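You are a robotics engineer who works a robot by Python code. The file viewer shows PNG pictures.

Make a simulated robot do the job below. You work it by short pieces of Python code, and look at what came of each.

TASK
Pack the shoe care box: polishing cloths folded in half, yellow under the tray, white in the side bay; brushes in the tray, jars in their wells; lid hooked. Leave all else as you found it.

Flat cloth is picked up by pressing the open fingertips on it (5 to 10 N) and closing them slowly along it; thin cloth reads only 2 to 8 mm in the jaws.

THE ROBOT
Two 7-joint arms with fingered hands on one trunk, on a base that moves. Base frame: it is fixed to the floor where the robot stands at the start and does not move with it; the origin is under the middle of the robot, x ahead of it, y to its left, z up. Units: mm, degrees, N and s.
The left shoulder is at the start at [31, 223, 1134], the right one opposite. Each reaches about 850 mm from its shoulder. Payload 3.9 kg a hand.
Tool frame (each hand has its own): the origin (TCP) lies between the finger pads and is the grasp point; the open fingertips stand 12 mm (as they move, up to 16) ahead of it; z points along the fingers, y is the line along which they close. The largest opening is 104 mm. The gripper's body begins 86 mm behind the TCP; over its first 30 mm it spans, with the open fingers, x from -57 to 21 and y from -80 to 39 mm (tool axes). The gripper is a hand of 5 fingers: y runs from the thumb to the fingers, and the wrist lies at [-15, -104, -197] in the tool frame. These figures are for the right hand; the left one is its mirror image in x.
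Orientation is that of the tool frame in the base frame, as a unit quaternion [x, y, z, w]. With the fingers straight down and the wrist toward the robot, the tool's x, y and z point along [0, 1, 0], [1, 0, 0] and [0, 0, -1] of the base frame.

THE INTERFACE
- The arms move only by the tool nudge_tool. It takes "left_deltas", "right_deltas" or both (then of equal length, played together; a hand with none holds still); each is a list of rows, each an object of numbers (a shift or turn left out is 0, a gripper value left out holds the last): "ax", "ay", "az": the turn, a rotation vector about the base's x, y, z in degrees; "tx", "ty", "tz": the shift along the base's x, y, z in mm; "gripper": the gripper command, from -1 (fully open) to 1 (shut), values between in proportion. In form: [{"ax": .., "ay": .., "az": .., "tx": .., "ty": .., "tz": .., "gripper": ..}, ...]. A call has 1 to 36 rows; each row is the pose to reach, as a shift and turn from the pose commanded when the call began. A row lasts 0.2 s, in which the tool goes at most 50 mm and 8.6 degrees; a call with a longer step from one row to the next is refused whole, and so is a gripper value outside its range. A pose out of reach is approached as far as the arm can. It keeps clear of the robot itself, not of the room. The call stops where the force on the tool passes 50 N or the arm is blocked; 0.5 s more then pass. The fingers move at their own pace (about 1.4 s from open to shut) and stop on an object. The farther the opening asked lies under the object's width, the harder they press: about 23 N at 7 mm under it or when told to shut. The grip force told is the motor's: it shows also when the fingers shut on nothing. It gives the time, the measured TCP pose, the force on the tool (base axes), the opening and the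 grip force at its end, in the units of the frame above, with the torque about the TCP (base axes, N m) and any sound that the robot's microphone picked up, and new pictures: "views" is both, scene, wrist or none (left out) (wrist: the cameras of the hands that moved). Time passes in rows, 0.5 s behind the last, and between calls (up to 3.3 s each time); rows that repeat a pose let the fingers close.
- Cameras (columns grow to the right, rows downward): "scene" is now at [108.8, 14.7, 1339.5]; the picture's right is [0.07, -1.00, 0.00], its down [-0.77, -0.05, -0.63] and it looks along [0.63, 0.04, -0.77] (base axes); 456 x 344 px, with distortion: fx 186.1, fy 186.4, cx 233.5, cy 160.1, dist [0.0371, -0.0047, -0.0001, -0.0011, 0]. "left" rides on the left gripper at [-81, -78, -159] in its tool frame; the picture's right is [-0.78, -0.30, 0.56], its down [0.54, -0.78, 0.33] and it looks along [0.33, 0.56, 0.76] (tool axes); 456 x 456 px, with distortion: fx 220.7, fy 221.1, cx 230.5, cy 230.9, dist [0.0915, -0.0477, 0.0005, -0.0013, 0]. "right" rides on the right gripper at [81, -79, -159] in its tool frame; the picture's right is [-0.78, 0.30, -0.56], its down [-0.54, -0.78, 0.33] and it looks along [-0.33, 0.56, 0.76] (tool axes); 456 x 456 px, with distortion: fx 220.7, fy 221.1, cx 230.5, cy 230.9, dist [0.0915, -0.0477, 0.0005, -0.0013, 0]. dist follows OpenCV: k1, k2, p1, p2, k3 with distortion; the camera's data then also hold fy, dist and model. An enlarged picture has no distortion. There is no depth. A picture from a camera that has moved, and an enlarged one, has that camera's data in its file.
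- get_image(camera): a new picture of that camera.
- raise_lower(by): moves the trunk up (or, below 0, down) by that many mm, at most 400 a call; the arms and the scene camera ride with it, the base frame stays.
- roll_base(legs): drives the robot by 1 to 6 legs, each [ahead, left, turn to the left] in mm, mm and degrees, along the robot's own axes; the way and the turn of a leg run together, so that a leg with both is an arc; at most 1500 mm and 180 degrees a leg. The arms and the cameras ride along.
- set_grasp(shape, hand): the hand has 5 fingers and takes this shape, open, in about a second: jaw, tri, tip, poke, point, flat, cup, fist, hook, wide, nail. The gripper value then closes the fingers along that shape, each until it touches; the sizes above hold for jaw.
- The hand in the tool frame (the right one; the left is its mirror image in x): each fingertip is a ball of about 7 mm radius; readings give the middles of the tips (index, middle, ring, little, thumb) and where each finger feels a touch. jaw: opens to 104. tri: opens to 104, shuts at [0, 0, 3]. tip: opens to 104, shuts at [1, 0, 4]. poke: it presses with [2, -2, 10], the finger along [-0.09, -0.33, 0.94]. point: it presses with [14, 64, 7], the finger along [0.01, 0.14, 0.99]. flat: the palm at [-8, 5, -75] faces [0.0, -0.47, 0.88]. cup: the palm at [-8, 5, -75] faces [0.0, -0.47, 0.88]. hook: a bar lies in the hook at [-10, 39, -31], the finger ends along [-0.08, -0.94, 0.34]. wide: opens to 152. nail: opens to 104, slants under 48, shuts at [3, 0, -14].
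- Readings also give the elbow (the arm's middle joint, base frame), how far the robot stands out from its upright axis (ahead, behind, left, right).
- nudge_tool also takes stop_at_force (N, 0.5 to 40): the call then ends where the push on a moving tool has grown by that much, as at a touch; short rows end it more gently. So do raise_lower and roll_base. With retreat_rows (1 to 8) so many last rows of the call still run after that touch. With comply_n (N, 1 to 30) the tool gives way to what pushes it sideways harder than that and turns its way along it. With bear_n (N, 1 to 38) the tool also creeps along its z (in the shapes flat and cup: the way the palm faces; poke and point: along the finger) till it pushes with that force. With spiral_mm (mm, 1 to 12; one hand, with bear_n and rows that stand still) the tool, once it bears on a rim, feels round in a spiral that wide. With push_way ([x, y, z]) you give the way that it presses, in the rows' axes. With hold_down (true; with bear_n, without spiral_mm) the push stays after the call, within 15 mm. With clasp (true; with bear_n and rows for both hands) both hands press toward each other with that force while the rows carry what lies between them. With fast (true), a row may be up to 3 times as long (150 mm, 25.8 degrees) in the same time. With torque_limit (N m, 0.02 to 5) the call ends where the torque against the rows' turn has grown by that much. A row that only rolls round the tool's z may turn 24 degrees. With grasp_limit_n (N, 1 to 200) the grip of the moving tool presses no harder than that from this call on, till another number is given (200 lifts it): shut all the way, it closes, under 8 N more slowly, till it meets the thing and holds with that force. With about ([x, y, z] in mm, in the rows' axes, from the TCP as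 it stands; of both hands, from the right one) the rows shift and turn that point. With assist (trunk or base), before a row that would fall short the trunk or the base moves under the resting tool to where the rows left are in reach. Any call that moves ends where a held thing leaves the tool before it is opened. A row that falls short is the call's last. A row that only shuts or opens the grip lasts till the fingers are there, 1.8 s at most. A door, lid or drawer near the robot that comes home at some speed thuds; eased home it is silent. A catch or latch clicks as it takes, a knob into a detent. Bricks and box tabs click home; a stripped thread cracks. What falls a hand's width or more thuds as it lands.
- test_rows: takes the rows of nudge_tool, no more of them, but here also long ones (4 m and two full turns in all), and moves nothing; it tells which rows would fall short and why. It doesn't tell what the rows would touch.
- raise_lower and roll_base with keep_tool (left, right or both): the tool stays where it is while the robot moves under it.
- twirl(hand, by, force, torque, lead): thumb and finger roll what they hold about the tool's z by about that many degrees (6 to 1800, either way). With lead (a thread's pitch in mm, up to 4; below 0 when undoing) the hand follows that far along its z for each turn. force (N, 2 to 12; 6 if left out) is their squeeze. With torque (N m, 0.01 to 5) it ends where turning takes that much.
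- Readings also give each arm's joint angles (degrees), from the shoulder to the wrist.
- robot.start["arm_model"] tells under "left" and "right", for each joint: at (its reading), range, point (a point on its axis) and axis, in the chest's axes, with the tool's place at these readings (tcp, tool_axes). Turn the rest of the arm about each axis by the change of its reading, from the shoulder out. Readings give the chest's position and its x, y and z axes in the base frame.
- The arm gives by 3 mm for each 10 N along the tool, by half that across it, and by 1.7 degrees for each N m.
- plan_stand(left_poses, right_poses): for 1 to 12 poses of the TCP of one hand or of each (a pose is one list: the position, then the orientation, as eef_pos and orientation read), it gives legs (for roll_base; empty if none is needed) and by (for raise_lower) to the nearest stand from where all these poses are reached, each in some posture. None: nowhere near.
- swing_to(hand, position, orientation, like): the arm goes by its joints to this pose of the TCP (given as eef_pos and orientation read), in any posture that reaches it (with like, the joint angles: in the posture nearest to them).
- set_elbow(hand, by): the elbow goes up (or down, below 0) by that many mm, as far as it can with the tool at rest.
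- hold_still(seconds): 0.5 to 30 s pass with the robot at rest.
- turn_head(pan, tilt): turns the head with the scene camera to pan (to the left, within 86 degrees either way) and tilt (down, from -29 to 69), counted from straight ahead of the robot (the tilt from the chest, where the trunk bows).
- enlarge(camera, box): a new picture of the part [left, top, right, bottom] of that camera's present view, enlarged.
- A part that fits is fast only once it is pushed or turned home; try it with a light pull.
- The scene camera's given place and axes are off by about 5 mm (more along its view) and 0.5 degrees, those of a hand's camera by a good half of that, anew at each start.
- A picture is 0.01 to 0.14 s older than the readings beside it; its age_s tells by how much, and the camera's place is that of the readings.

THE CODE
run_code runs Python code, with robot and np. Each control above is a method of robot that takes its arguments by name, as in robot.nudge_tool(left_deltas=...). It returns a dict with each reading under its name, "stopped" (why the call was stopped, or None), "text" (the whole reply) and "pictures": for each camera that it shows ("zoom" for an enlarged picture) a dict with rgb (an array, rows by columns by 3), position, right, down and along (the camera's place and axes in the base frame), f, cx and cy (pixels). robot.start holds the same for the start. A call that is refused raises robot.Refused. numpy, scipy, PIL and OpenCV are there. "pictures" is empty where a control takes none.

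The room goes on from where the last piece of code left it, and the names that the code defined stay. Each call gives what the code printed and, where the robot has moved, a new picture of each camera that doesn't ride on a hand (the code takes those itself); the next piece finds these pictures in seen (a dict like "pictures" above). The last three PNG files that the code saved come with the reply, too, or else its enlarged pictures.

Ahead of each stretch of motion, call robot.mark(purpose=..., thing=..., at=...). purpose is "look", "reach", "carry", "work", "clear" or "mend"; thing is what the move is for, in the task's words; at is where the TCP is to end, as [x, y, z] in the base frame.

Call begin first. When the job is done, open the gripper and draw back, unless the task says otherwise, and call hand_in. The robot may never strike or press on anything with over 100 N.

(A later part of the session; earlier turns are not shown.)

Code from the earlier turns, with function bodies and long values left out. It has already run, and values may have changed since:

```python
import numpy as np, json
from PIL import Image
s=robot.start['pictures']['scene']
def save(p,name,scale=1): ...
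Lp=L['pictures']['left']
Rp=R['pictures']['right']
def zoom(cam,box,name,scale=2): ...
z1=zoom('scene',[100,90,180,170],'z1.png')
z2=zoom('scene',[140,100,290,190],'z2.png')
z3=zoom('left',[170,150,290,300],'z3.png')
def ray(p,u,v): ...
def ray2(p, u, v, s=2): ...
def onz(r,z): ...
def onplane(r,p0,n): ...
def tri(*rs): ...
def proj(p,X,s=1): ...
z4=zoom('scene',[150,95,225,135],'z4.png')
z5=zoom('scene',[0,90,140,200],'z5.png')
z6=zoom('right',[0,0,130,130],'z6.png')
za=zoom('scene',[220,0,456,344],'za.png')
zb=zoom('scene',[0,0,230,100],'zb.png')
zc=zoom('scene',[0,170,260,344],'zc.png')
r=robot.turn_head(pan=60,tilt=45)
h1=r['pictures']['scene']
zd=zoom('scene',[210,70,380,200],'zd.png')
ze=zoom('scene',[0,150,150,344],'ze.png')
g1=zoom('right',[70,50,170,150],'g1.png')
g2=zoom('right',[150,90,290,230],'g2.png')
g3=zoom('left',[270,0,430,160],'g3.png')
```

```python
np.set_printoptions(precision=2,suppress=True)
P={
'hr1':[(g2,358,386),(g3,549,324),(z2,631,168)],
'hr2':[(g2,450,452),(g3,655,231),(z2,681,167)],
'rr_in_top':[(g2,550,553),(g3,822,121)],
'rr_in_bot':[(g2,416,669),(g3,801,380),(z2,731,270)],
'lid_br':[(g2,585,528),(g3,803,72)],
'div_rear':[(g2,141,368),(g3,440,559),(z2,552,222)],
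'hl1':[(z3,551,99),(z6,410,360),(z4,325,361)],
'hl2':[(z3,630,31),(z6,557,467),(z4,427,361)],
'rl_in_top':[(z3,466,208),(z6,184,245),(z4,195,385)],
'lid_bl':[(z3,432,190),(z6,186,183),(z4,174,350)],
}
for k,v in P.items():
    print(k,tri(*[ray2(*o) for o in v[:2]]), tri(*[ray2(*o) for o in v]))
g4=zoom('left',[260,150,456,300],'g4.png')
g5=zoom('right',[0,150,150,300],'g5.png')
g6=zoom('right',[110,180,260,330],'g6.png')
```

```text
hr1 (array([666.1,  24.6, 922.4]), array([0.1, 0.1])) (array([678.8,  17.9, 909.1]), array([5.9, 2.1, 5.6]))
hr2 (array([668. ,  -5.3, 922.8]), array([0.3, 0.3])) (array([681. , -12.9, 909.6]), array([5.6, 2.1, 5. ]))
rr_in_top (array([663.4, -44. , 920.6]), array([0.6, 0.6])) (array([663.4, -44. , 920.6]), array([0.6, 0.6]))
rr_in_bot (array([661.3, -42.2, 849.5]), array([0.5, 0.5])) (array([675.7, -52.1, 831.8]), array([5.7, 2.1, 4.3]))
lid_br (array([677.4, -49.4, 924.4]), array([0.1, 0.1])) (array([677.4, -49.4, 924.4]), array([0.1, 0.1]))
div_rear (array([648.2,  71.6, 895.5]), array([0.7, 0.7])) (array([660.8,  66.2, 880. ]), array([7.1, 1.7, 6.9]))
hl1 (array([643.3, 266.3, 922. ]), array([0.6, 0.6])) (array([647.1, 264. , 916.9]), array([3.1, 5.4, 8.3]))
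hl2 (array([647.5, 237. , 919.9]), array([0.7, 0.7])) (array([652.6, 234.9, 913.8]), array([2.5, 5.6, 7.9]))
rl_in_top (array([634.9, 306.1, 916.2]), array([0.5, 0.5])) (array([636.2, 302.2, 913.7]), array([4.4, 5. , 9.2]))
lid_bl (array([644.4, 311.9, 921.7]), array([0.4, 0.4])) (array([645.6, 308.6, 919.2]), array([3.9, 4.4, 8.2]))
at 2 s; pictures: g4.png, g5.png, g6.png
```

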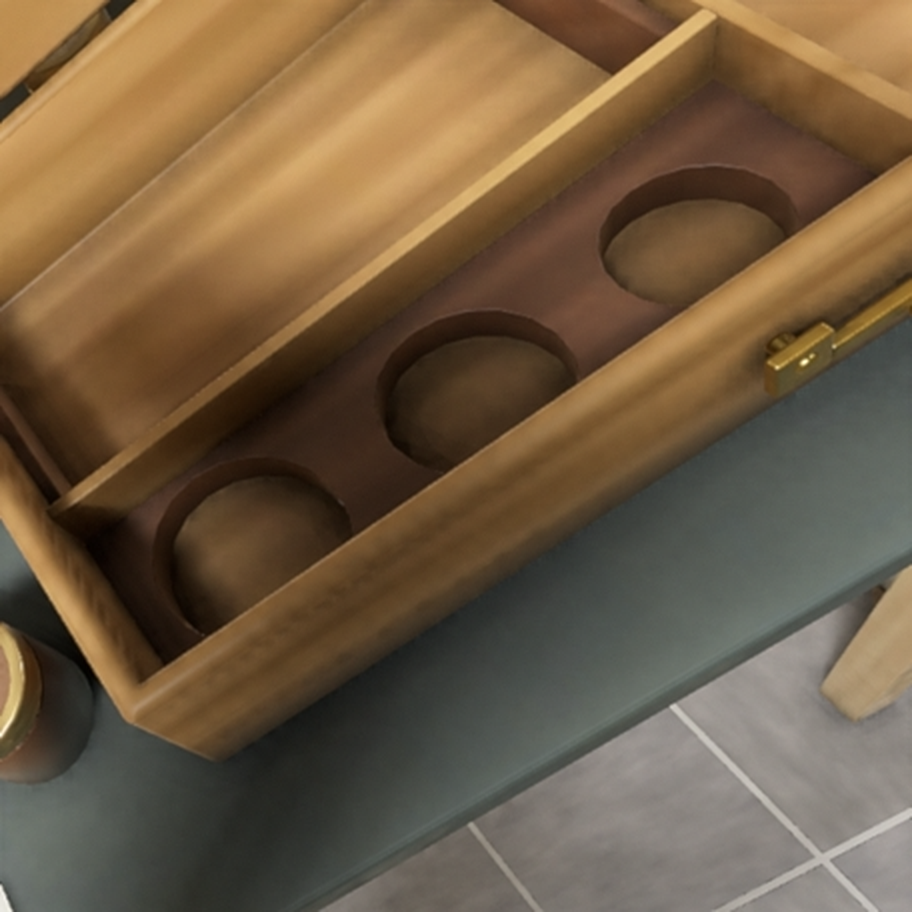

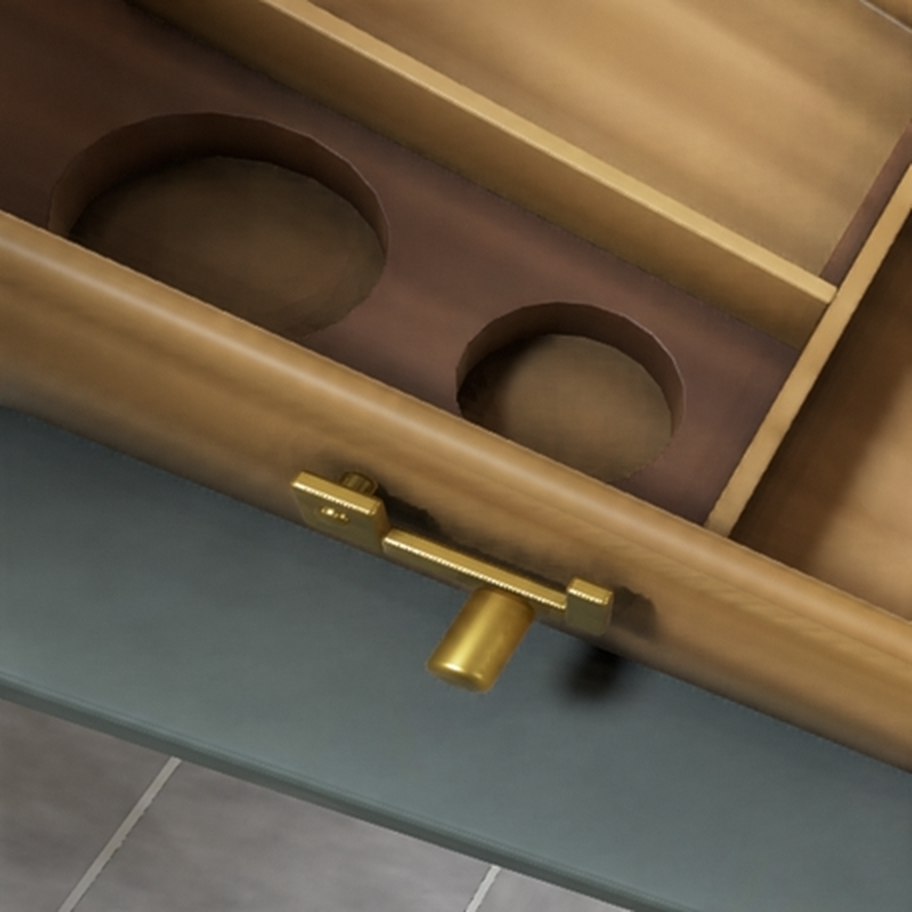

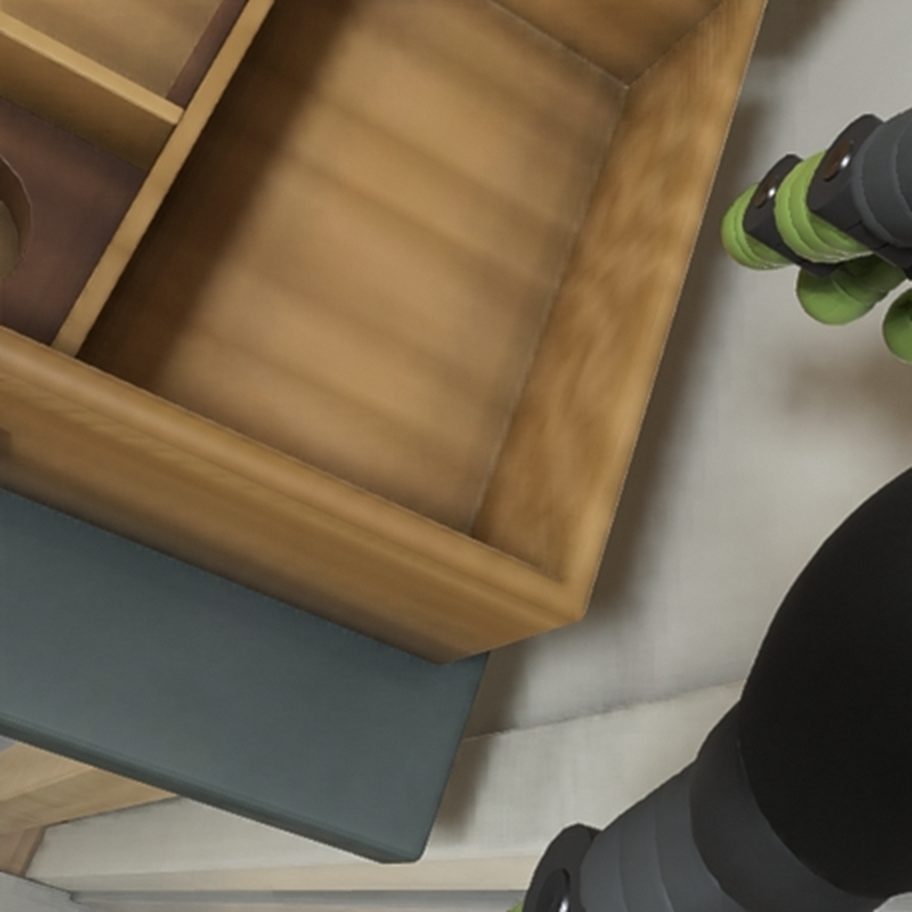

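```python
from scipy.spatial.transform import Rotation as Rot
from PIL import ImageDraw
st=r
def tips(st,h):
    Rm=Rot.from_quat(st[h+'_orientation']).as_matrix()
    return np.array(st[h+'_eef_pos'])+np.array(st[h+'_fingertips'])@Rm.T
def overlay(p,pts,name,s=2,rad=None,lines=None):
    im=Image.fromarray(np.asarray(p['rgb']).astype(np.uint8)); im=im.resize((int(im.width*s),int(im.height*s)),Image.LANCZOS)
    d=ImageDraw.Draw(im)
    for X in pts:
        u,v=proj(p,X,s)
        rr=3 if rad is None else rad*p['f']*s/((np.array(X)-p['position'])@p['along'])
        d.ellipse([u-rr,v-rr,u+rr,v+rr],outline=(255,0,0))
        d.point([u,v],fill=(255,0,0))
    for ln in (lines or []):
        q=[tuple(proj(p,X,s)) for X in ln]; d.line(q,fill=(0,255,255))
    im.save(name)
st0=robot.start
overlay(z1,tips(st0,'left'),'o1.png',rad=7)
overlay(z3,tips(st0,'left'),'o2.png',rad=7)
overlay(g2,tips(st0,'right'),'o3.png',rad=7)
```

```text
at 2 s; pictures: o1.png, o2.png, o3.png
```

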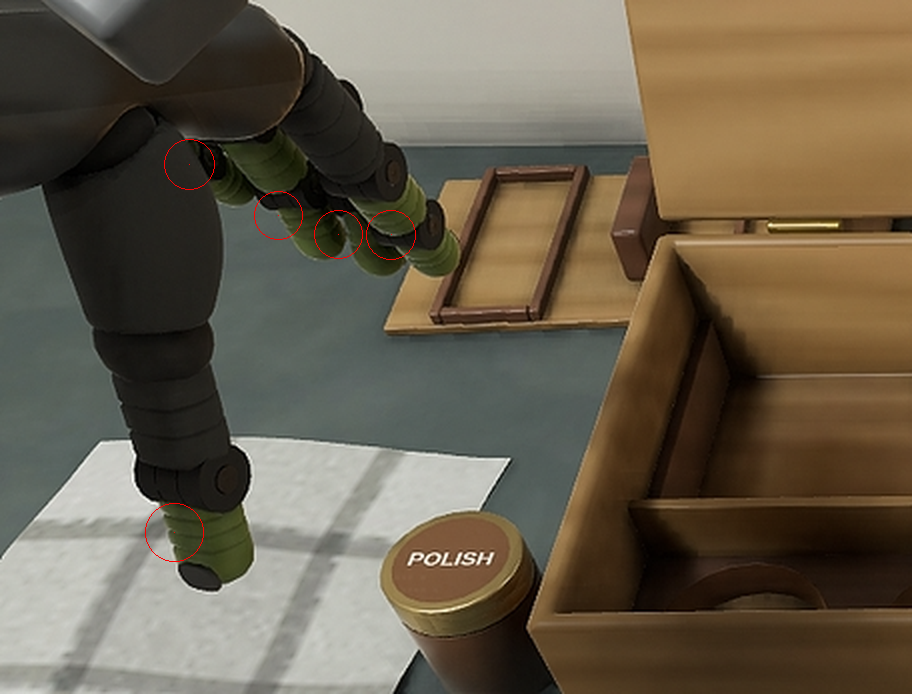

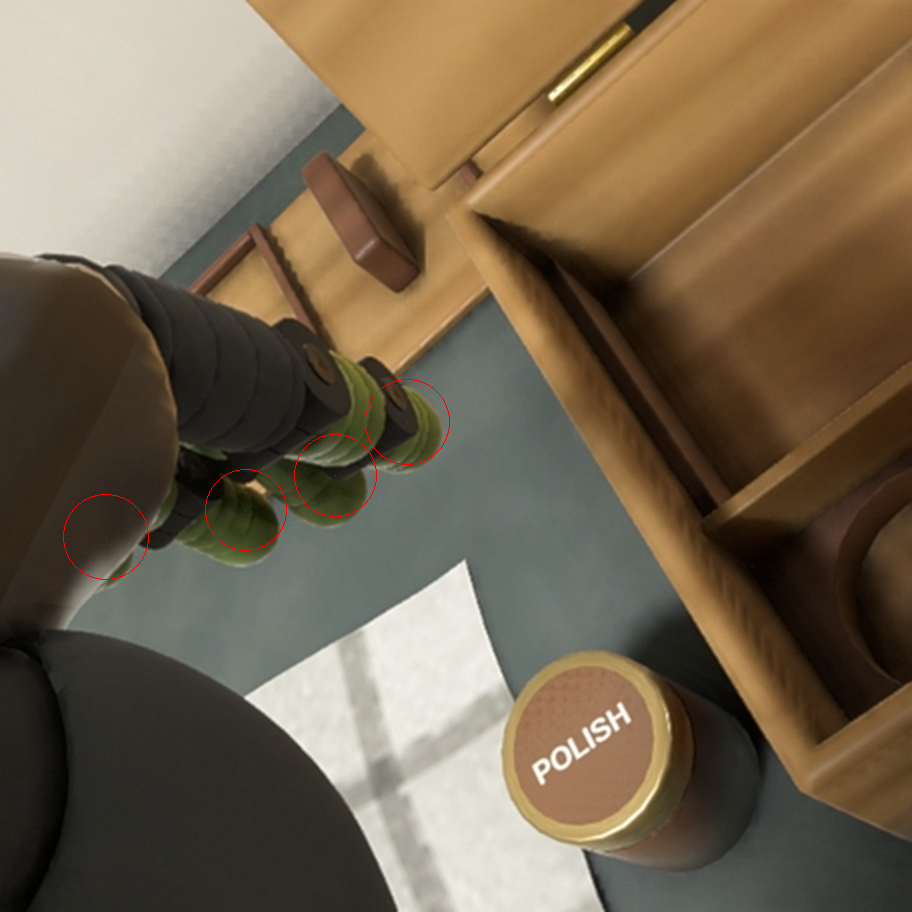

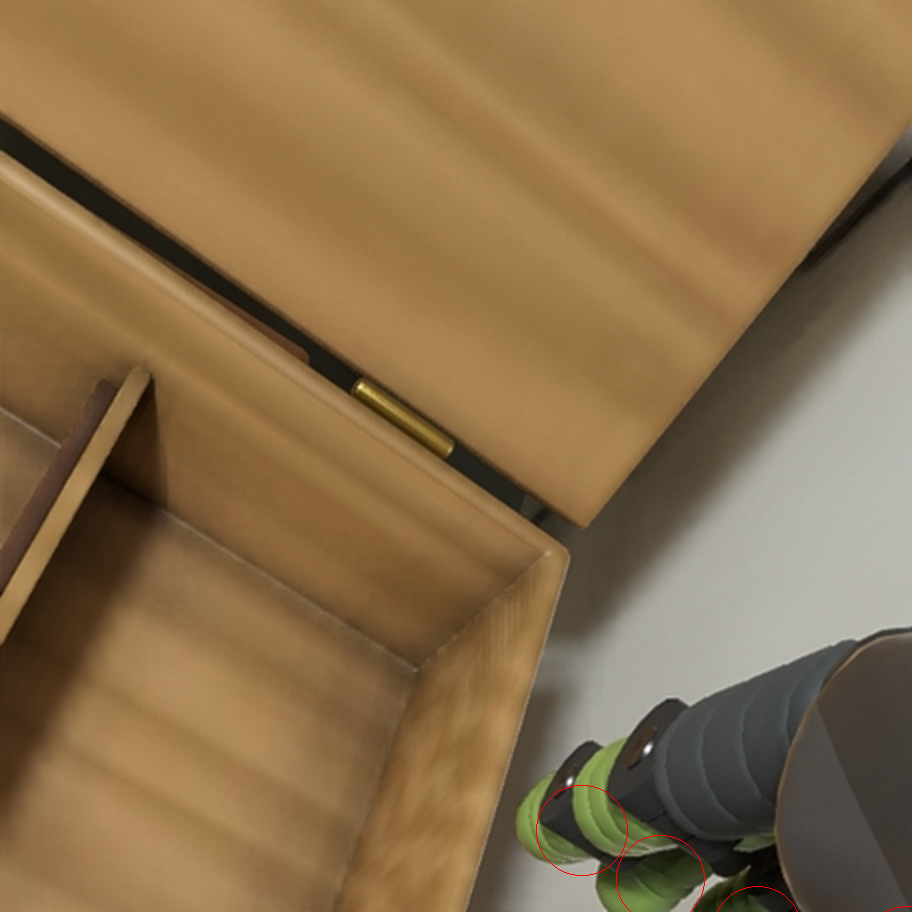

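```python
t1=robot.enlarge(camera='left',box=[220,310,300,390])['pictures']['zoom']
t2=robot.enlarge(camera='right',box=[165,305,245,385])['pictures']['zoom']
overlay(t1,tips(st,'left'),'o1.png',rad=7); overlay(t2,tips(st,'right'),'o2.png',rad=7)
t3=zoom('left',[100,0,220,120],'t3.png')
```

```text
at 2 s; pictures: o1.png, o2.png, t3.png
```

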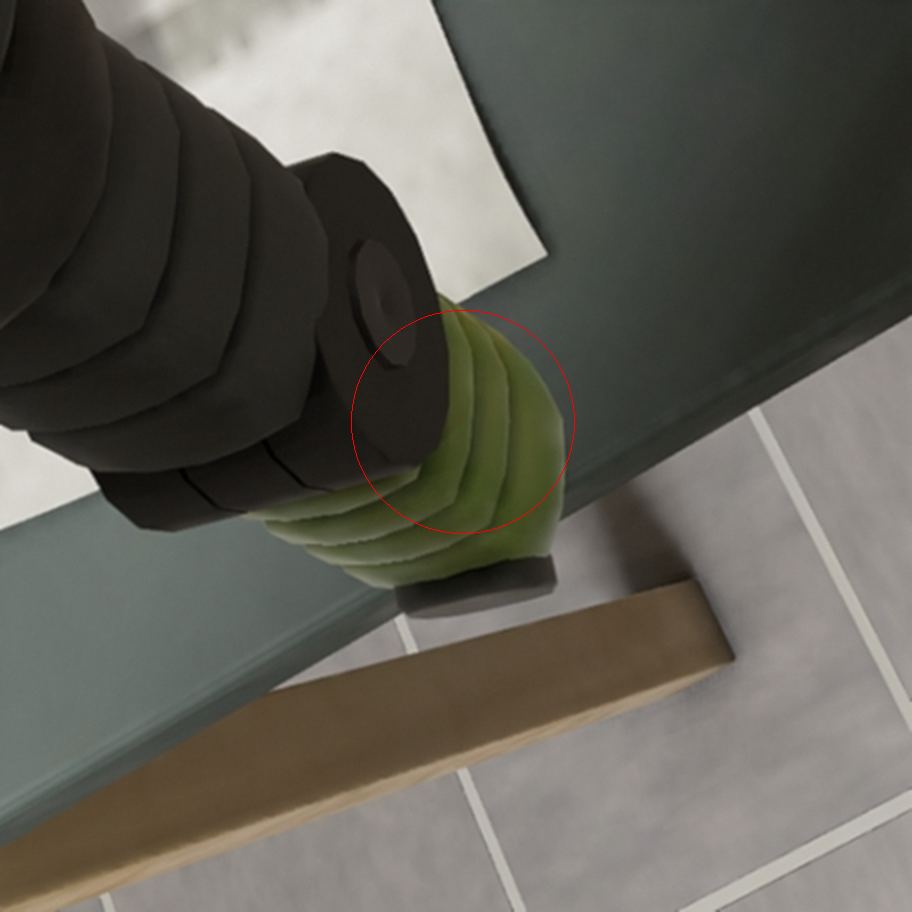

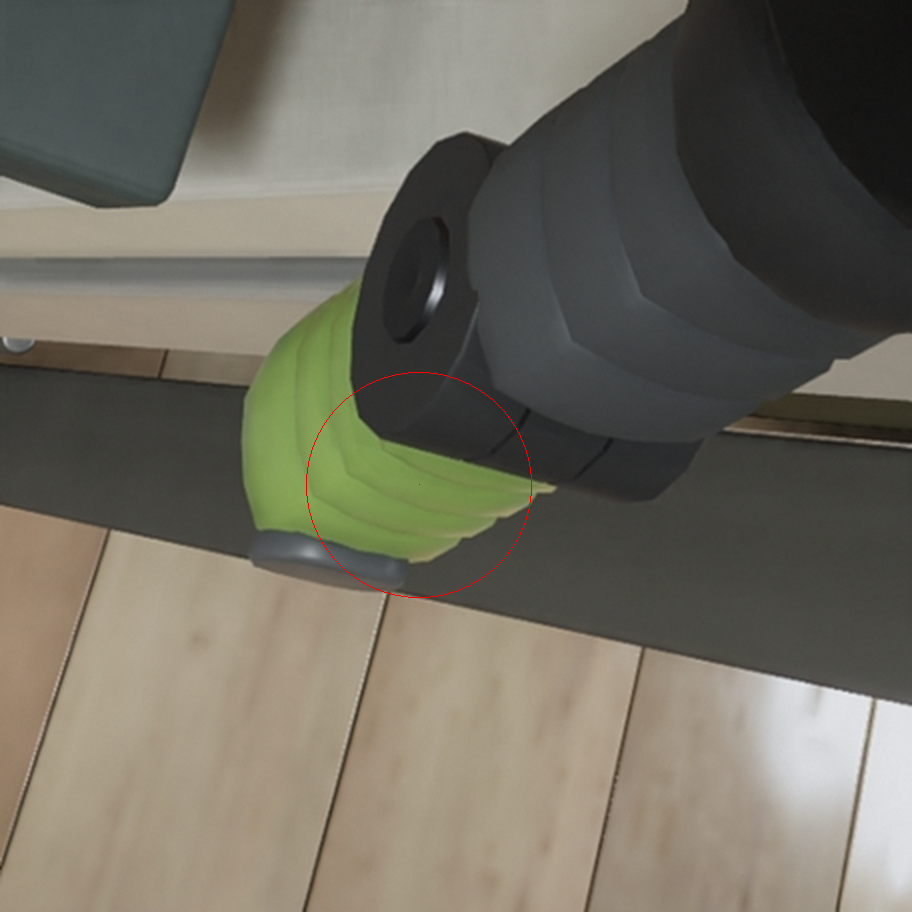

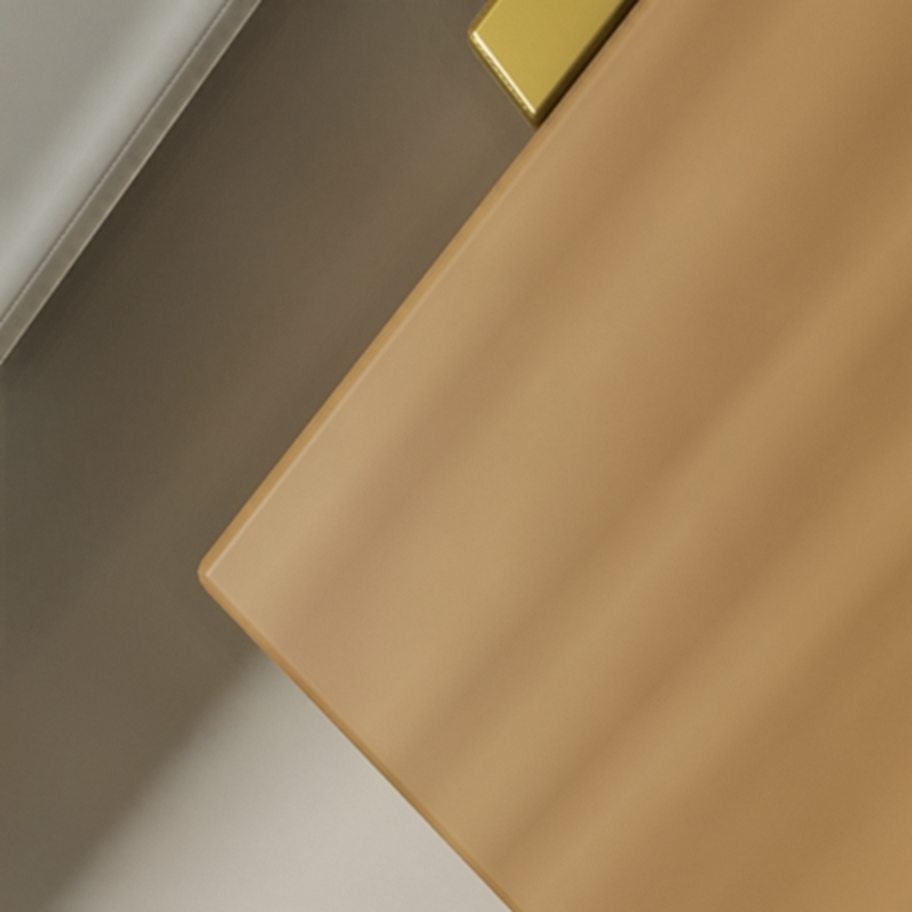

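```python
from scipy.optimize import least_squares
for p in (s,z1,z2,z4,z5,za,zb,zc,h1,zd,ze): p['cam']='scene'
for p in (Lp,z3,g3,g4,t1,t3): p['cam']='left'
for p in (Rp,z6,g1,g2,g5,g6,t2): p['cam']='right'
CAL={c:np.zeros(6) for c in ('scene','left','right')}
def cor(p,cal=None):
    c=(cal or CAL)[p['cam']]
    M=np.stack([p['right'],p['down'],p['along']],1).astype(float)
    U,_,Vt=np.linalg.svd(M); M=U@Vt
    q={k:v for k,v in p.items()}
    q['position']=np.array(p['position'])+M@c[:3]
    M2=M@Rot.from_rotvec(np.radians(c[3:])).as_matrix()
    q['right'],q['down'],q['along']=M2.T
    return q
def R_(p,u,v,s=2): return ray2(cor(p),u,v,s)
P.update({
'fl_in_top':[(z3,848,720),(z1,555,612)],  # apparent crossing, dropped below
'fl_bot':[(g4,216,761),(z2,106,546)],
'fr_bot':[(g6,443,663),(z2,788,535)],
'cloth1':[(z1,510,459),(z3,465,561),(zd,606,427)],
'cloth2':[(t1,548,254),(z5,793,593),(zd,411,535)],
'jartop':[(z1,452,559),(z3,582,743),(zd,559,460)],
'lid_tl':[(t3,200,574),(zb,596,282)],
'tab_l':[(t3,470,36),(zb,719,257)],
'divT':[(g4,713,16),(g5,833,293),(z2,549,364)],
'hookTL':[(g5,296,477),(g4,768,362),(z2,422,490)],
'hookpin':[(g5,331,515),(g4,806,360),(z2,436,501)],
'yel':[(z5,351,591),(zd,208,359),(Lp,348,777)],
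'yel2':[(z5,0,594),(zd,83,257),(Lp,226,850)],
'wh':[(z5,436,577),(zd,248,382),(Lp,375,748)],
'leg':[(t1,735,657),(zc,434,383)],
})
del P['fl_in_top']
KN=[]  # known points
tl=tips(st0,'left'); tr=tips(st0,'right')
KN+=[(z1,435,252,tl[0],1.),(z1,376,250,tl[1],1.),(z1,318,233,tl[2],1.),(z1,232,181,tl[3],1.5),(z1,215,552,tl[4],1.5)]
KN+=[(z3,402,432,tl[0],.8),(z3,328,487,tl[1],.8),(z3,238,526,tl[2],.8),(t1,440,450,tips(st,'left')[4],1.2)]
KN+=[(g2,560,820,tr[0],.8),(g2,637,880,tr[1],.8),(g6,838,283,tr[1],.8),(t2,368,425,tips(st,'right')[4],1.2)]
KN+=[(z2,782,430,tr[4],1.5),(zd,516,397,tips(st,'left')[4],1.5),(zd,712,316,tips(st,'left')[0],1.5)]
def perp(r,X):
    o,d=r; v=X-o; return v-d*(v@d)
def solve(P,KN,extra=None,verbose=True):
    names=list(P)
    X0=np.array([tri(*[R_(*o) for o in P[n]])[0] for n in names])
    x0=np.concatenate([np.concatenate([CAL[c] for c in ('scene','left','right')]),X0.ravel()])
    def res(x):
        cal={'scene':x[:6],'left':x[6:12],'right':x[12:18]}
        X=dict(zip(names,x[18:].reshape(-1,3)))
        out=[x[:6]/np.array([5,5,8,.5,.5,.5]),x[6:12]/np.array([3,3,4,.3,.3,.3]),x[12:18]/np.array([3,3,4,.3,.3,.3])]
        cache={}
        def cp(p):
            if id(p) not in cache: cache[id(p)]=cor(p,cal)
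            return cache[id(p)]
        for n in names:
            for p,u,v in P[n]:
                q=cp(p); dist=np.linalg.norm(X[n]-q['position'])
                e=(proj(q,X[n],2)-[u,v])/(2*q['f'])  # rad
                sig=max(2.0/(2*q['f']),0.0012)
                out.append(e/sig)
        for p,u,v,Xk,sg in KN:
            q=cp(p); dist=(Xk-q['position'])@q['along']
            out.append((proj(q,Xk,2)-[u,v])/(2*q['f'])*dist/sg)
        if extra: out.append(np.array(extra(X)))
        return np.concatenate(out)
    sol=least_squares(res,x0,loss='soft_l1')
    x=sol.x
    CAL['scene'],CAL['left'],CAL['right']=x[:6],x[6:12],x[12:18]
    X=dict(zip(names,x[18:].reshape(-1,3)))
    if verbose:
        print('cost',sol.cost,CAL)
        for n in names: print(n,X[n],[float(np.round(np.linalg.norm(perp(R_(*o),X[n])),1)) for o in P[n]])
        print([float(np.round(np.linalg.norm(perp(R_(p,u,v),Xk)),1)) for p,u,v,Xk,sg in KN])
    return X
def ex(X):
    return [(X['hr1'][2]-X['hl1'][2])/.7,(X['hr2'][2]-X['hl2'][2])/.7,(X['rr_in_top'][2]-X['rl_in_top'][2])/1,(X['fl_bot'][2]-X['fr_bot'][2])/1,
      (X['cloth1'][2]-X['fl_bot'][2]-2)/2,(X['cloth2'][2]-X['fl_bot'][2]-2)/2,(X['yel'][2]-X['fl_bot'][2]-2)/2,(X['yel2'][2]-X['fl_bot'][2]-2)/2,(X['wh'][2]-X['fl_bot'][2]-2)/2,X['leg'][2]/3,
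      (X['rr_in_top'][0]-X['rr_in_bot'][0])/1,(X['rr_in_top'][1]-X['rr_in_bot'][1])/1]
X=solve(P,KN,ex)
```

```text
cost 29.17192801237467 {'scene': array([-4.32, -6.13, -1.81,  0.09, -0.47, -0.56]), 'left': array([ 0.82, -1.16, -0.81,  0.2 ,  0.17, -0.05]), 'right': array([ 4.19,  0.5 , -2.65, -0.02, -0.3 , -0.32])}
hr1 [660.01  24.57 929.1 ] [0.4, 0.3, 0.8]
hr2 [663.14  -5.34 928.49] [0.0, 0.1, 1.2]
rr_in_top [657.72 -43.02 926.99] [0.7, 0.2]
rr_in_bot [657.24 -42.4  855.6 ] [0.5, 0.3, 1.0]
lid_br [672.12 -48.8  930.5 ] [0.2, 0.1]
div_rear [643.21  70.57 901.5 ] [0.4, 0.2, 2.2]
hl1 [636.1  262.2  929.38] [0.4, 0.2, 0.2]
hl2 [639.5  232.93 928.25] [0.4, 0.2, 0.3]
rl_in_top [625.23 299.15 926.31] [0.6, 0.1, 0.8]
lid_bl [635.55 305.93 930.48] [0.2, 0.1, 0.7]
fl_bot [425.12 284.94 849.48] [0.1, 0.3]
fr_bot [460.26 -68.99 849.54] [0.2, 1.1]
cloth1 [570.6  374.15 851.03] [0.1, 0.2, 1.8]
cloth2 [393.79 367.37 851.72] [0.1, 0.3, 0.3]
jartop [468.61 336.12 906.94] [0.0, 0.1, 0.8]
lid_tl [ 725.33  315.61 1115.39] [0.0, 0.4]
tab_l [ 739.73  222.81 1130.07] [0.0, 0.2]
divT [527.18  61.42 900.32] [0.5, 1.1, 1.0]
hookTL [434.48 114.66 904.44] [0.4, 0.9, 0.1]
hookpin [432.47 107.37 899.62] [0.2, 0.6, 0.6]
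yel [377.81 581.39 851.58] [0.3, 0.8, 0.5]
yel2 [362.65 750.38 851.39] [0.8, 4.5, 5.4]
wh [388.83 544.93 851.55] [0.1, 0.6, 0.4]
leg [357.65 723.79  -0.17] [0.5, 4.0]
[1.4, 0.8, 0.2, 0.6, 0.5, 0.7, 0.1, 0.8, 0.3, 1.3, 0.8, 0.3, 1.5, 1.3, 1.2, 1.1]
at 2 s; pictures: none, as the robot has not moved
```

```python
YAW=5.55
cy_,sy_=np.cos(np.radians(YAW)),np.sin(np.radians(YAW))
RB=np.array([[cy_,-sy_,0],[sy_,cy_,0],[0,0,1.]])
OB=np.array([425.1,284.9,0])
def B(Xw): return RB.T@(np.array(Xw,float)-OB)
def W(*b):
    b=np.array(b[0] if len(b)==1 else b,float); return OB+RB@b
for n in X: print(n,B(X[n]))
def bz(p,u,v,z): return B(onz(R_(p,u,v),z))
print('FL top outer',bz(g4,131,720,927),'FR top outer',bz(g6,584,617,927),'RR outer',bz(g2,569,553,927),'RL outer',bz(z6,160,213,927),bz(z3,449,210,927))
print('FR inner',bz(g6,567,588,927),'FL inner',bz(g4,138,690,927))
print('div long: front top edge',bz(g5,829,303,900.5),'rear',bz(g5,837,287,900.5),bz(g4,50,514,900.5),bz(g4,48,508,900.5))
print('div side',bz(g6,183,112,901),bz(g6,198,118,901),bz(g6,53,342,901),bz(g6,77,354,901))
print('well top corner',B(tri(R_(g4,714,80),R_(g5,800,349))[0]))
print('ledge R',B(tri(R_(g3,428,602),R_(g2,100,381))[0]),B(tri(R_(g3,436,687),R_(g2,57,447))[0]))
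print('ledge L',B(tri(R_(z3,552,262),R_(z6,222,433))[0]),bz(z6,243,448,885),bz(z6,222,433,885))
def circ(pts):
    pts=np.array(pts)[:,:2]; A=np.c_[2*pts,np.ones(len(pts))]; c=np.linalg.lstsq(A,(pts**2).sum(1),rcond=None)[0]
    r=np.sqrt(c[2]+c[0]**2+c[1]**2); return c[:2],2*r,np.abs(np.linalg.norm(pts-c[:2],axis=1)-r).max()
for zw in (866,868,870,872):
    print(zw)
    print(' w3 R',circ([bz(g5,*q,zw) for q in [(457,385),(485,326),(555,302),(620,313),(670,352),(686,400),(668,452)]]),'L',circ([bz(g4,*q,zw) for q in [(600,240),(625,194),(700,165),(765,175),(796,212),(620,284),(660,303)]]))
    print(' w2 R',circ([bz(g5,*q,zw) for q in [(50,210),(100,137),(200,112),(300,132),(370,185),(389,240),(360,305)]]),'L',circ([bz(g4,*q,zw) for q in [(377,390),(410,335),(480,310),(545,326),(578,368),(395,445),(435,469)]]))
    print(' w1 L',circ([bz(g4,*q,zw) for q in [(153,555),(180,490),(250,457),(315,474),(351,520),(170,612)]]))
print('jar lid',circ([bz(z3,*q,907) for q in [(502,760),(525,690),(590,651),(645,670),(672,735),(650,805),(590,845),(530,825)]]))
print('tray',[bz(z1,*q,854) for q in [(445,181),(385,329),(626,321),(620,176)]])
print('handle near',B(tri(R_(z1,625,232),R_(z3,366,250),R_(zd,765,349))[0]),'far',B(tri(R_(z1,643,158),R_(z3,315,162),R_(zd,806,316))[0]))
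print('frame',[bz(z1,*q,861) for q in [(487,168),(590,167),(542,313),(430,315)]])
print('yellow',[bz(z5,*q,851) for q in [(215,333),(527,328),(351,591),(0,594)]])
print('white',[bz(z5,*q,851) for q in [(615,320),(912,333),(793,593),(436,577)]])
print('table',bz(z1,500,146,850),bz(zd,402,106,850),bz(zd,45,262,850),bz(g6,415,858,850))
print('unit',B(tri(R_(h1,668,62),R_(zb,203,213))[0]),B(tri(R_(h1,661,25),R_(zb,104,132))[0]), B(tri(R_(zb,203,213),R_(Lp,0,362))[0]))
```

```text
hr1 [ 208.63 -281.83  929.1 ]
hr2 [ 208.85 -311.9   928.49]
rr_in_top [ 199.82 -348.88  926.99]
rr_in_bot [ 199.4  -348.22  855.6 ]
lid_br [ 213.59 -356.03  930.5 ]
div_rear [ 196.36 -234.42  901.5 ]
hl1 [207.81 -43.   929.38]
hl2 [208.37 -72.46 928.25]
rl_in_top [200.57  -5.17 926.31]
lid_bl [211.5    0.57 930.48]
fl_bot [  0.02   0.04 849.48]
fr_bot [   0.77 -355.64  849.54]
cloth1 [153.45  74.76 851.03]
cloth2 [-23.18  85.11 851.72]
jartop [ 48.26  46.77 906.94]
lid_tl [ 301.8     1.53 1115.39]
tab_l [ 307.15  -92.23 1130.07]
divT [  79.99 -232.31  900.32]
hookTL [  -7.13 -170.35  904.44]
hookpin [  -9.83 -177.41  899.62]
yel [-18.39 299.67 851.58]
yel2 [-17.14 469.34 851.39]
wh [-10.95 262.32 851.55]
leg [-24.69 443.36  -0.17]
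FL top outer [ -0.22  -0.38 927.  ] FR top outer [   1.3  -356.24  927.  ] RR outer [ 205.   -355.01  927.  ] RL outer [203.4    0.64 927.  ] [203.95  -0.01 927.  ]
FR inner [   5.79 -350.21  927.  ] FL inner [  5.44  -6.29 927.  ]
div long: front top edge [  78.21 -232.33  900.5 ] rear [  82.99 -232.1   900.5 ] [ 80.03  -7.39 900.5 ] [ 82.28  -7.91 900.5 ]
div side [  81.84 -232.36  901.  ] [  82.35 -235.83  901.  ] [  17.82 -232.86  901.  ] [  17.61 -238.08  901.  ]
well top corner [  77.15 -231.75  875.2 ]
ledge R [ 193.53 -227.28  893.2 ] [ 195.99 -225.71  858.2 ]
ledge L [192.79 -11.5  893.1 ] [200.61  -9.82 885.  ] [200.93  -5.46 885.  ]
866
 w3 R (array([  45.95, -195.64]), np.float64(45.46990825929605), np.float64(0.23577597461038025)) L (array([  46.29, -199.82]), np.float64(44.765584588137926), np.float64(0.2921333416116134))
 w2 R (array([  45.99, -125.18]), np.float64(54.102825922670526), np.float64(0.0951825596178999)) L (array([  45.93, -129.69]), np.float64(53.64348483727454), np.float64(0.19943795693640354))
 w1 L (array([ 45.35, -48.93]), np.float64(63.64969616693142), np.float64(0.4284322378873995))
868
 w3 R (array([  45.12, -195.86]), np.float64(45.1978675805353), np.float64(0.23436535693806348)) L (array([  45.45, -199.01]), np.float64(44.50206392001133), np.float64(0.2904136461333202))
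 w2 R (array([  45.16, -125.83]), np.float64(53.779135595369745), np.float64(0.09461309446765753)) L (array([  45.1 , -129.29]), np.float64(53.327702811972536), np.float64(0.19826392951944172))
 w1 L (array([ 44.52, -49.01]), np.float64(63.27501077826939), np.float64(0.4259101944332855))
870
 w3 R (array([  44.29, -196.09]), np.float64(44.92582690177529), np.float64(0.23295473926533106)) L (array([  44.62, -198.2 ]), np.float64(44.238543251882255), np.float64(0.2886939506558974))
 w2 R (array([  44.34, -126.47]), np.float64(53.45544526806757), np.float64(0.09404362931787347)) L (array([  44.26, -128.9 ]), np.float64(53.01192078667127), np.float64(0.1970899021016166))
 w1 L (array([ 43.69, -49.09]), np.float64(62.9003253896075), np.float64(0.4233881509792887))
872
 w3 R (array([  43.46, -196.31]), np.float64(44.65378622301601), np.float64(0.23154412159221494)) L (array([  43.78, -197.39]), np.float64(43.97502258375329), np.float64(0.28697425517875175))
 w2 R (array([  43.51, -127.12]), np.float64(53.13175494076623), np.float64(0.0934741641678336)) L (array([  43.43, -128.5 ]), np.float64(52.696138761368836), np.float64(0.19591587468461213))
 w1 L (array([ 42.86, -49.17]), np.float64(62.52564000094558), np.float64(0.4208661075253808))
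jar lid (array([47.29, 46.69]), np.float64(48.54689768244275), np.float64(0.3170732011146775))
tray [array([344.37, 158.18, 854.  ]), array([233.99, 152.15, 854.  ]), array([237.87,  44.45, 854.  ]), array([347.24,  72.52, 854.  ])]
handle near [268.6   43.83 879.3 ] far [314.8   43.66 886.1 ]
frame [array([344.94, 135.09, 861.  ]), array([345.04,  84.62, 861.  ]), array([235.69,  79.53, 861.  ]), array([235.06, 129.49, 861.  ])]
yellow [array([159.59, 478.85, 851.  ]), array([160.98, 300.79, 851.  ]), array([-18.1, 299.9, 851. ]), array([-17.16, 468.51, 851.  ])]
white [array([166.81, 252.63, 851.  ]), array([153.55,  76.38, 851.  ]), array([-22.59,  85.26, 851.  ]), array([-10.63, 262.98, 851.  ])]
table [379.1  142.16 850.  ] [374.93 488.34 850.  ] [-47.39 491.11 850.  ] [ -46.8  -365.27  850.  ]
unit [ 269.52  235.34 1170.4 ] [ 261.02  258.47 1214.7 ] [ 330.38  279.46 1153.3 ]
at 2 s; pictures: none, as the robot has not moved
```

```python
def bu(p,u,v,uu): return B(onplane(R_(p,u,v),W(uu,0,0),RB[:,0]))
def bv(p,u,v,vv): return B(onplane(R_(p,u,v),W(0,vv,0),RB[:,1]))
print('wall floor',bz(zc,600,178,0),bz(zc,300,182,0))
for uu in (385,400):
    a=bu(h1,583,20,uu); print('cab back edge',a,'corner',bv(h1,450,148,a[1]))
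print('door frame',bz(za,520,527,0),bz(za,476,516,0),bz(za,495,519,0),'legR',bz(za,455,512,0))
print('right wall corner',bu(g2,800,270,385),bu(za,515,130,385),bu(za,533,20,385))
print('rack',bz(h1,197,497,0))
print('unit R corner',[bu(zb,778,213,uu) for uu in (270,300,330)])
print('tab',bu(zb,719,257,307),bu(zb,787,257,307),'pin',bu(zb,834,259,307),'lid tr',bu(Rp,663,110,302))
AM=robot.start['arm_model']
def fk(h,q):
    m=AM[h]; Rm=np.eye(3); t=np.zeros(3); pts=[]
    for i in range(7):
        pnt=np.array(m['point'][i]); ax=np.array(m['axis'][i]); ax=ax/np.linalg.norm(ax)
        pts.append(Rm@pnt+t)
        Ri=Rot.from_rotvec(ax*np.radians(q[i]-m['at'][i])).as_matrix()
        t=Rm@(pnt-Ri@pnt)+t; Rm=Rm@Ri
    return Rm@np.array(m['tcp'])+t, Rm@np.array(m['tool_axes']).T, np.array(pts)
C0=np.array(st0['chest position']); CA0=np.array(st0['chest axes']).T
for h in ('left','right'):
    p_,R_0,pts=fk(h,st0[h+'_joint angles']); print(C0+CA0@p_, C0+CA0@pts[3], C0+CA0@pts[5],C0+CA0@pts[1], np.linalg.norm(pts[3]-pts[1]),np.linalg.norm(pts[5]-pts[3]))
t=robot.test_rows(left_deltas=[dict(tx=100,ty=300,tz=-150)]); print(t['text']); print(t.keys())
zf=zoom('scene',[140,0,320,130],'zf.png')
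```

```text
wall floor [380.38 222.88   0.  ] [381.02 874.08   0.  ]
cab back edge [ 385.    523.18 1178.93] corner [  34.78  523.18 1022.39]
cab back edge [ 400.    536.7  1175.56] corner [  42.87  536.7  1015.93]
door frame [ -65.82 -542.98    0.  ] [ -31.79 -407.69    0.  ] [ -41.54 -467.33    0.  ] legR [ -18.87 -341.29    0.  ]
right wall corner [ 385.   -406.36  933.8 ] [ 385.   -413.7  1022.45] [ 385.   -411.01 1184.97]
rack [-960.67  805.11    0.  ]
unit R corner [array([ 270.  , -145.16, 1168.81]), array([ 300.  , -140.76, 1160.12]), array([ 330.  , -136.37, 1151.43])]
tab [ 307.    -92.17 1130.32] [ 307.   -142.31 1130.13] pin [ 307.   -176.92 1128.68] lid tr [ 302.   -354.92 1115.09]
[ 413.09  287.39 1046.51] [ 168.76  515.82 1082.15] [ 308.58  301.08 1243.85] [  30.38  222.78 1134.19] 328.21355994032575 303.00439170352325
[ 433.61  -43.92 1035.86] [ 329.62 -354.78 1164.21] [ 329.33  -59.66 1233.04] [  30.37 -223.34 1134.22] 328.21531336372135 303.03623398618527
every row is in reach
left fingertips at the last pose, as now bent (base frame): [[572.0, 587.0, 892.0], [573.0, 604.0, 891.0], [574.0, 621.0, 895.0], [571.0, 636.0, 914.0], [455.0, 593.0, 893.0]]
dict_keys(['stopped', 'text', 'every row is in reach', 'left fingertips at the last pose, as now bent (base frame)', 'pictures'])
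at 2 s; pictures: scene, zf.png
```

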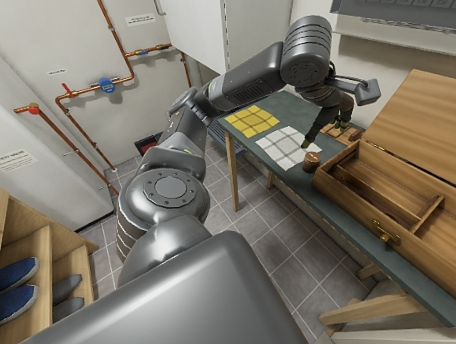

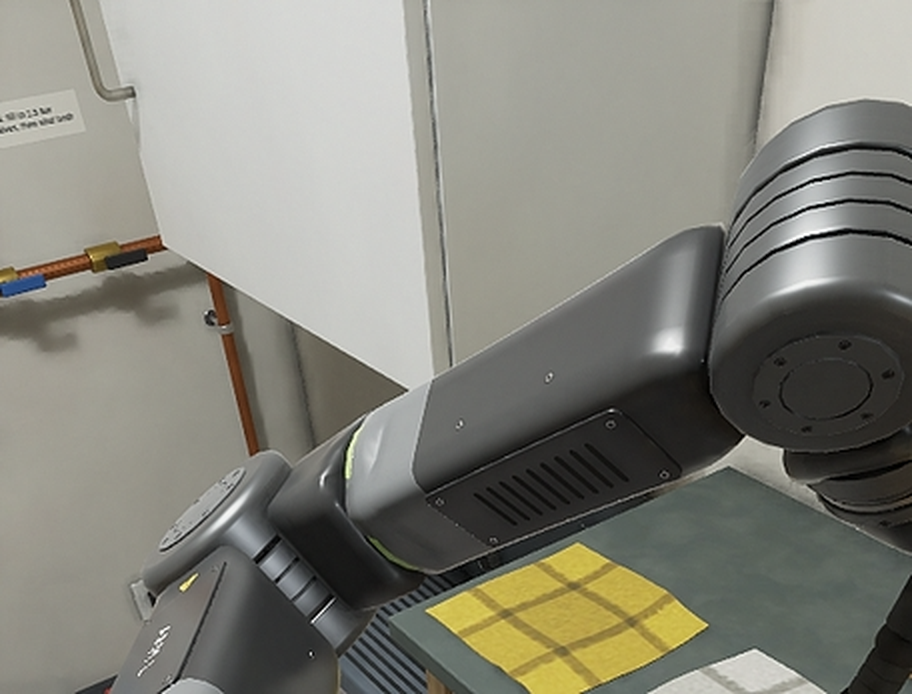

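```python
R0=np.array([[0,1,0],[1,0,0],[0,0,-1.]]).T   # columns: tool x,y,z in base, fingers down
def rz(a): return Rot.from_euler('z',a,degrees=True).as_matrix()
def ry(a): return Rot.from_euler('y',a,degrees=True).as_matrix()
def rx(a): return Rot.from_euler('x',a,degrees=True).as_matrix()
def ORI(yaw=0,lean=0,roll=0):
    # box frame: lean>0 tips the fingers forward (along tool y), roll>0 tips them to the left
    return RB@rz(yaw)@ry(-lean)@rx(roll)@R0
for h in ('left','right'):
    p_,R_0,pts=fk(h,st0[h+'_joint angles'])
    AM[h]['tcp']=list(CA0.T@(np.array(st0[h+'_eef_pos'])-C0))
    AM[h]['tool_axes']=(CA0.T@Rot.from_quat(st0[h+'_orientation']).as_matrix()).T.tolist()
def chest_at(u,v,dz=0,head=0):
    Rr=rz(YAW+head-0.2)
    return W(u,v,0)+Rr@(C0-np.array([-3.6,-.8,0]))+[0,0,dz], Rr@CA0
def jac(h,q):
    p0,R0_,_=fk(h,q); J=np.zeros((6,7))
    for i in range(7):
        q2=np.array(q,float); q2[i]+=0.01
        p1,R1,_=fk(h,q2); J[:3,i]=(p1-p0)/.01; J[3:,i]=np.degrees(Rot.from_matrix(R1@R0_.T).as_rotvec())/.01*4
    return J
def ik(h,q,pos,Rm,ch,wl=1.0):
    C,CA=ch; pt=CA.T@(pos-C); Rt=CA.T@Rm; q0=np.array(q,float); rg=np.array(AM[h]['range'])
    def f(q):
        p,Rr,_=fk(h,q)
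        lim=np.maximum(0,np.maximum(rg[:,0]+15-q,q-rg[:,1]+15))
        return np.concatenate([p-pt,np.degrees(Rot.from_matrix(Rr@Rt.T).as_rotvec())*4,(q-q0)*0.03,lim*0.03*wl])
    s_=least_squares(f,np.clip(q0,rg[:,0]+.1,rg[:,1]-.1),bounds=(rg[:,0],rg[:,1]))
    p,Rr,pts=fk(h,s_.x)
    return s_.x,np.linalg.norm(f(s_.x)[:6]),B(C+CA@pts[3]),B(C+CA@pts[5])
def follow(h,q,poses,ch,n=6):
    q=np.array(q,float); C,CA=ch
    for name,b,Rm in poses:
        p,Rr,_=fk(h,q); p=C+CA@p; Rr=CA@Rr
        rv=Rot.from_matrix(Rm@Rr.T).as_rotvec()
        for k in range(1,n+1):
            q,e,el,wr=ik(h,q,p+(W(b)-p)*k/n,Rot.from_rotvec(rv*k/n).as_matrix()@Rr,ch)
        print(f'{name:10s} err {e:5.1f} q',np.round(q).astype(int),'elbow',np.round(el),'wrist',np.round(wr))
    return q
for u,v,dz in [(-400,-40,0),(-390,-40,80)]:
    ch=chest_at(u,v,dz); print('stand',u,v,dz)
    follow('left',st0['left_joint angles'],[('ynear',(5,388,865),ORI()),('yfar',(150,388,865),ORI()),('bay',(141,-119,870),ORI()),('wnear',(5,170,865),ORI()),('wfar',(150,170,865),ORI()),('side',(102,-294,870),ORI(-90)),('tray',(290,44,875),ORI(-90)),('trayin',(141,-119,915),ORI(-90))],ch)
    follow('right',st0['right_joint angles'],[('park',(-110,-330,1000),ORI(0,25)),('lidopen',(307,-125,1120),ORI(0,10,45)),('lid60',(100,-125,1115),ORI(0,30,25)),('lidshut',(-8,-117,930),ORI(0,45,0)),('brush',(290,-260,880),ORI(0,15)),('well',(42,-196,905),ORI(0,0))],ch)
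```

```text
stand -400 -40 0
ynear      err   0.0 q [ 38  96 -51 121  60 -42  42] elbow [-364.  511. 1156.] wrist [-100.  393. 1064.]
yfar       err   0.0 q [ 53  66 -48  92  61 -59  23] elbow [-246.  477. 1049.] wrist [  45.  393. 1064.]
bay        err   0.0 q [ 68   0 -68  82  24 -93  66] elbow [-69. 161. 995.] wrist [  36. -114. 1068.]
wnear      err   0.0 q [ 49  57 -56 136  35 -89  66] elbow [-219.  448. 1005.] wrist [-100.  175. 1063.]
wfar       err   0.0 q [ 59  43 -56 105  39 -80  51] elbow [-153.  396. 1001.] wrist [  45.  175. 1063.]
side       err   0.0 q [ 75 -21 -63  40  75 -66 -38] elbow [ -79.   49. 1046.] wrist [ 107. -189. 1069.]
tray       err  23.6 q [ 87   0 -52   7  88 -80 -88] elbow [ -39.  166. 1103.] wrist [ 262.  150. 1075.]
trayin     err   0.0 q [ 74   6 -58  67  82 -78 -39] elbow [ -53.  200. 1033.] wrist [ 146.  -14. 1114.]
park       err  82.5 q [   2   35   50  144 -107   98 -172] elbow [-363. -462.  874.] wrist [-230. -452. 1146.]
lidopen    err   0.0 q [  73    7   -9   64 -135   75 -154] elbow [ -57. -301. 1034.] wrist [ 182. -280. 1220.]
lid60      err   0.0 q [  51   17  -18  130 -154   94 -137] elbow [-124. -353.  933.] wrist [ -75. -230. 1206.]
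lidshut    err   8.7 q [ 118   -5 -147  144 -156  115  -16] elbow [ -62. -222. 1249.] wrist [-216. -137. 1002.]
brush      err   0.0 q [ 112   28 -141   79 -137   26  -84] elbow [ -82. -408. 1210.] wrist [ 137. -285. 1041.]
well       err   0.0 q [ 125   42 -133  129 -129   58  -80] elbow [-142. -472. 1251.] wrist [ -64. -221. 1100.]
stand -390 -40 80
ynear      err   0.0 q [ 30  91 -57 117  42 -34  54] elbow [-339.  511. 1208.] wrist [-100.  393. 1064.]
yfar       err   0.0 q [ 47  66 -54  89  56 -48  27] elbow [-243.  475. 1113.] wrist [  45.  393. 1064.]
bay        err   0.0 q [ 58   0 -69  79  16 -86  67] elbow [ -85.  161. 1029.] wrist [  36. -114. 1068.]
wnear      err   0.0 q [ 40  57 -63 131  22 -79  70] elbow [-234.  447. 1062.] wrist [-100.  175. 1064.]
wfar       err   0.0 q [ 52  44 -61 102  32 -71  54] elbow [-162.  396. 1055.] wrist [  45.  175. 1063.]
side       err   0.1 q [ 69 -21 -68  36  75 -59 -44] elbow [ -83.   46. 1093.] wrist [ 107. -189. 1069.]
tray       err  25.4 q [ 80   0 -55   7  91 -74 -92] elbow [ -35.  166. 1143.] wrist [ 260.  149. 1078.]
trayin     err   0.0 q [ 68   8 -63  67  80 -70 -42] elbow [ -58.  208. 1078.] wrist [ 146.  -14. 1114.]
park       err  71.2 q [ 103  128 -130  144 -158   13 -132] elbow [-544. -529. 1172.] wrist [-267. -439. 1089.]
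lidopen    err   0.1 q [ 122   22 -147   70 -136  -15  -45] elbow [ -78. -375. 1345.] wrist [ 182. -280. 1220.]
lid60      err   0.1 q [ 115   53 -115  134 -164   55  -62] elbow [-154. -512. 1281.] wrist [ -75. -230. 1206.]
lidshut    err  33.8 q [ 103   -1 -147  135 -164  115  -24] elbow [ -31. -245. 1246.] wrist [-200. -124. 1026.]
brush      err   0.0 q [  98   30 -133   75 -152   29  -78] elbow [ -67. -417. 1221.] wrist [ 137. -285. 1041.]
well       err   0.0 q [ 109   42 -133  127 -145   61  -73] elbow [-108. -470. 1266.] wrist [ -64. -221. 1100.]
at 2 s; pictures: none, as the robot has not moved
```

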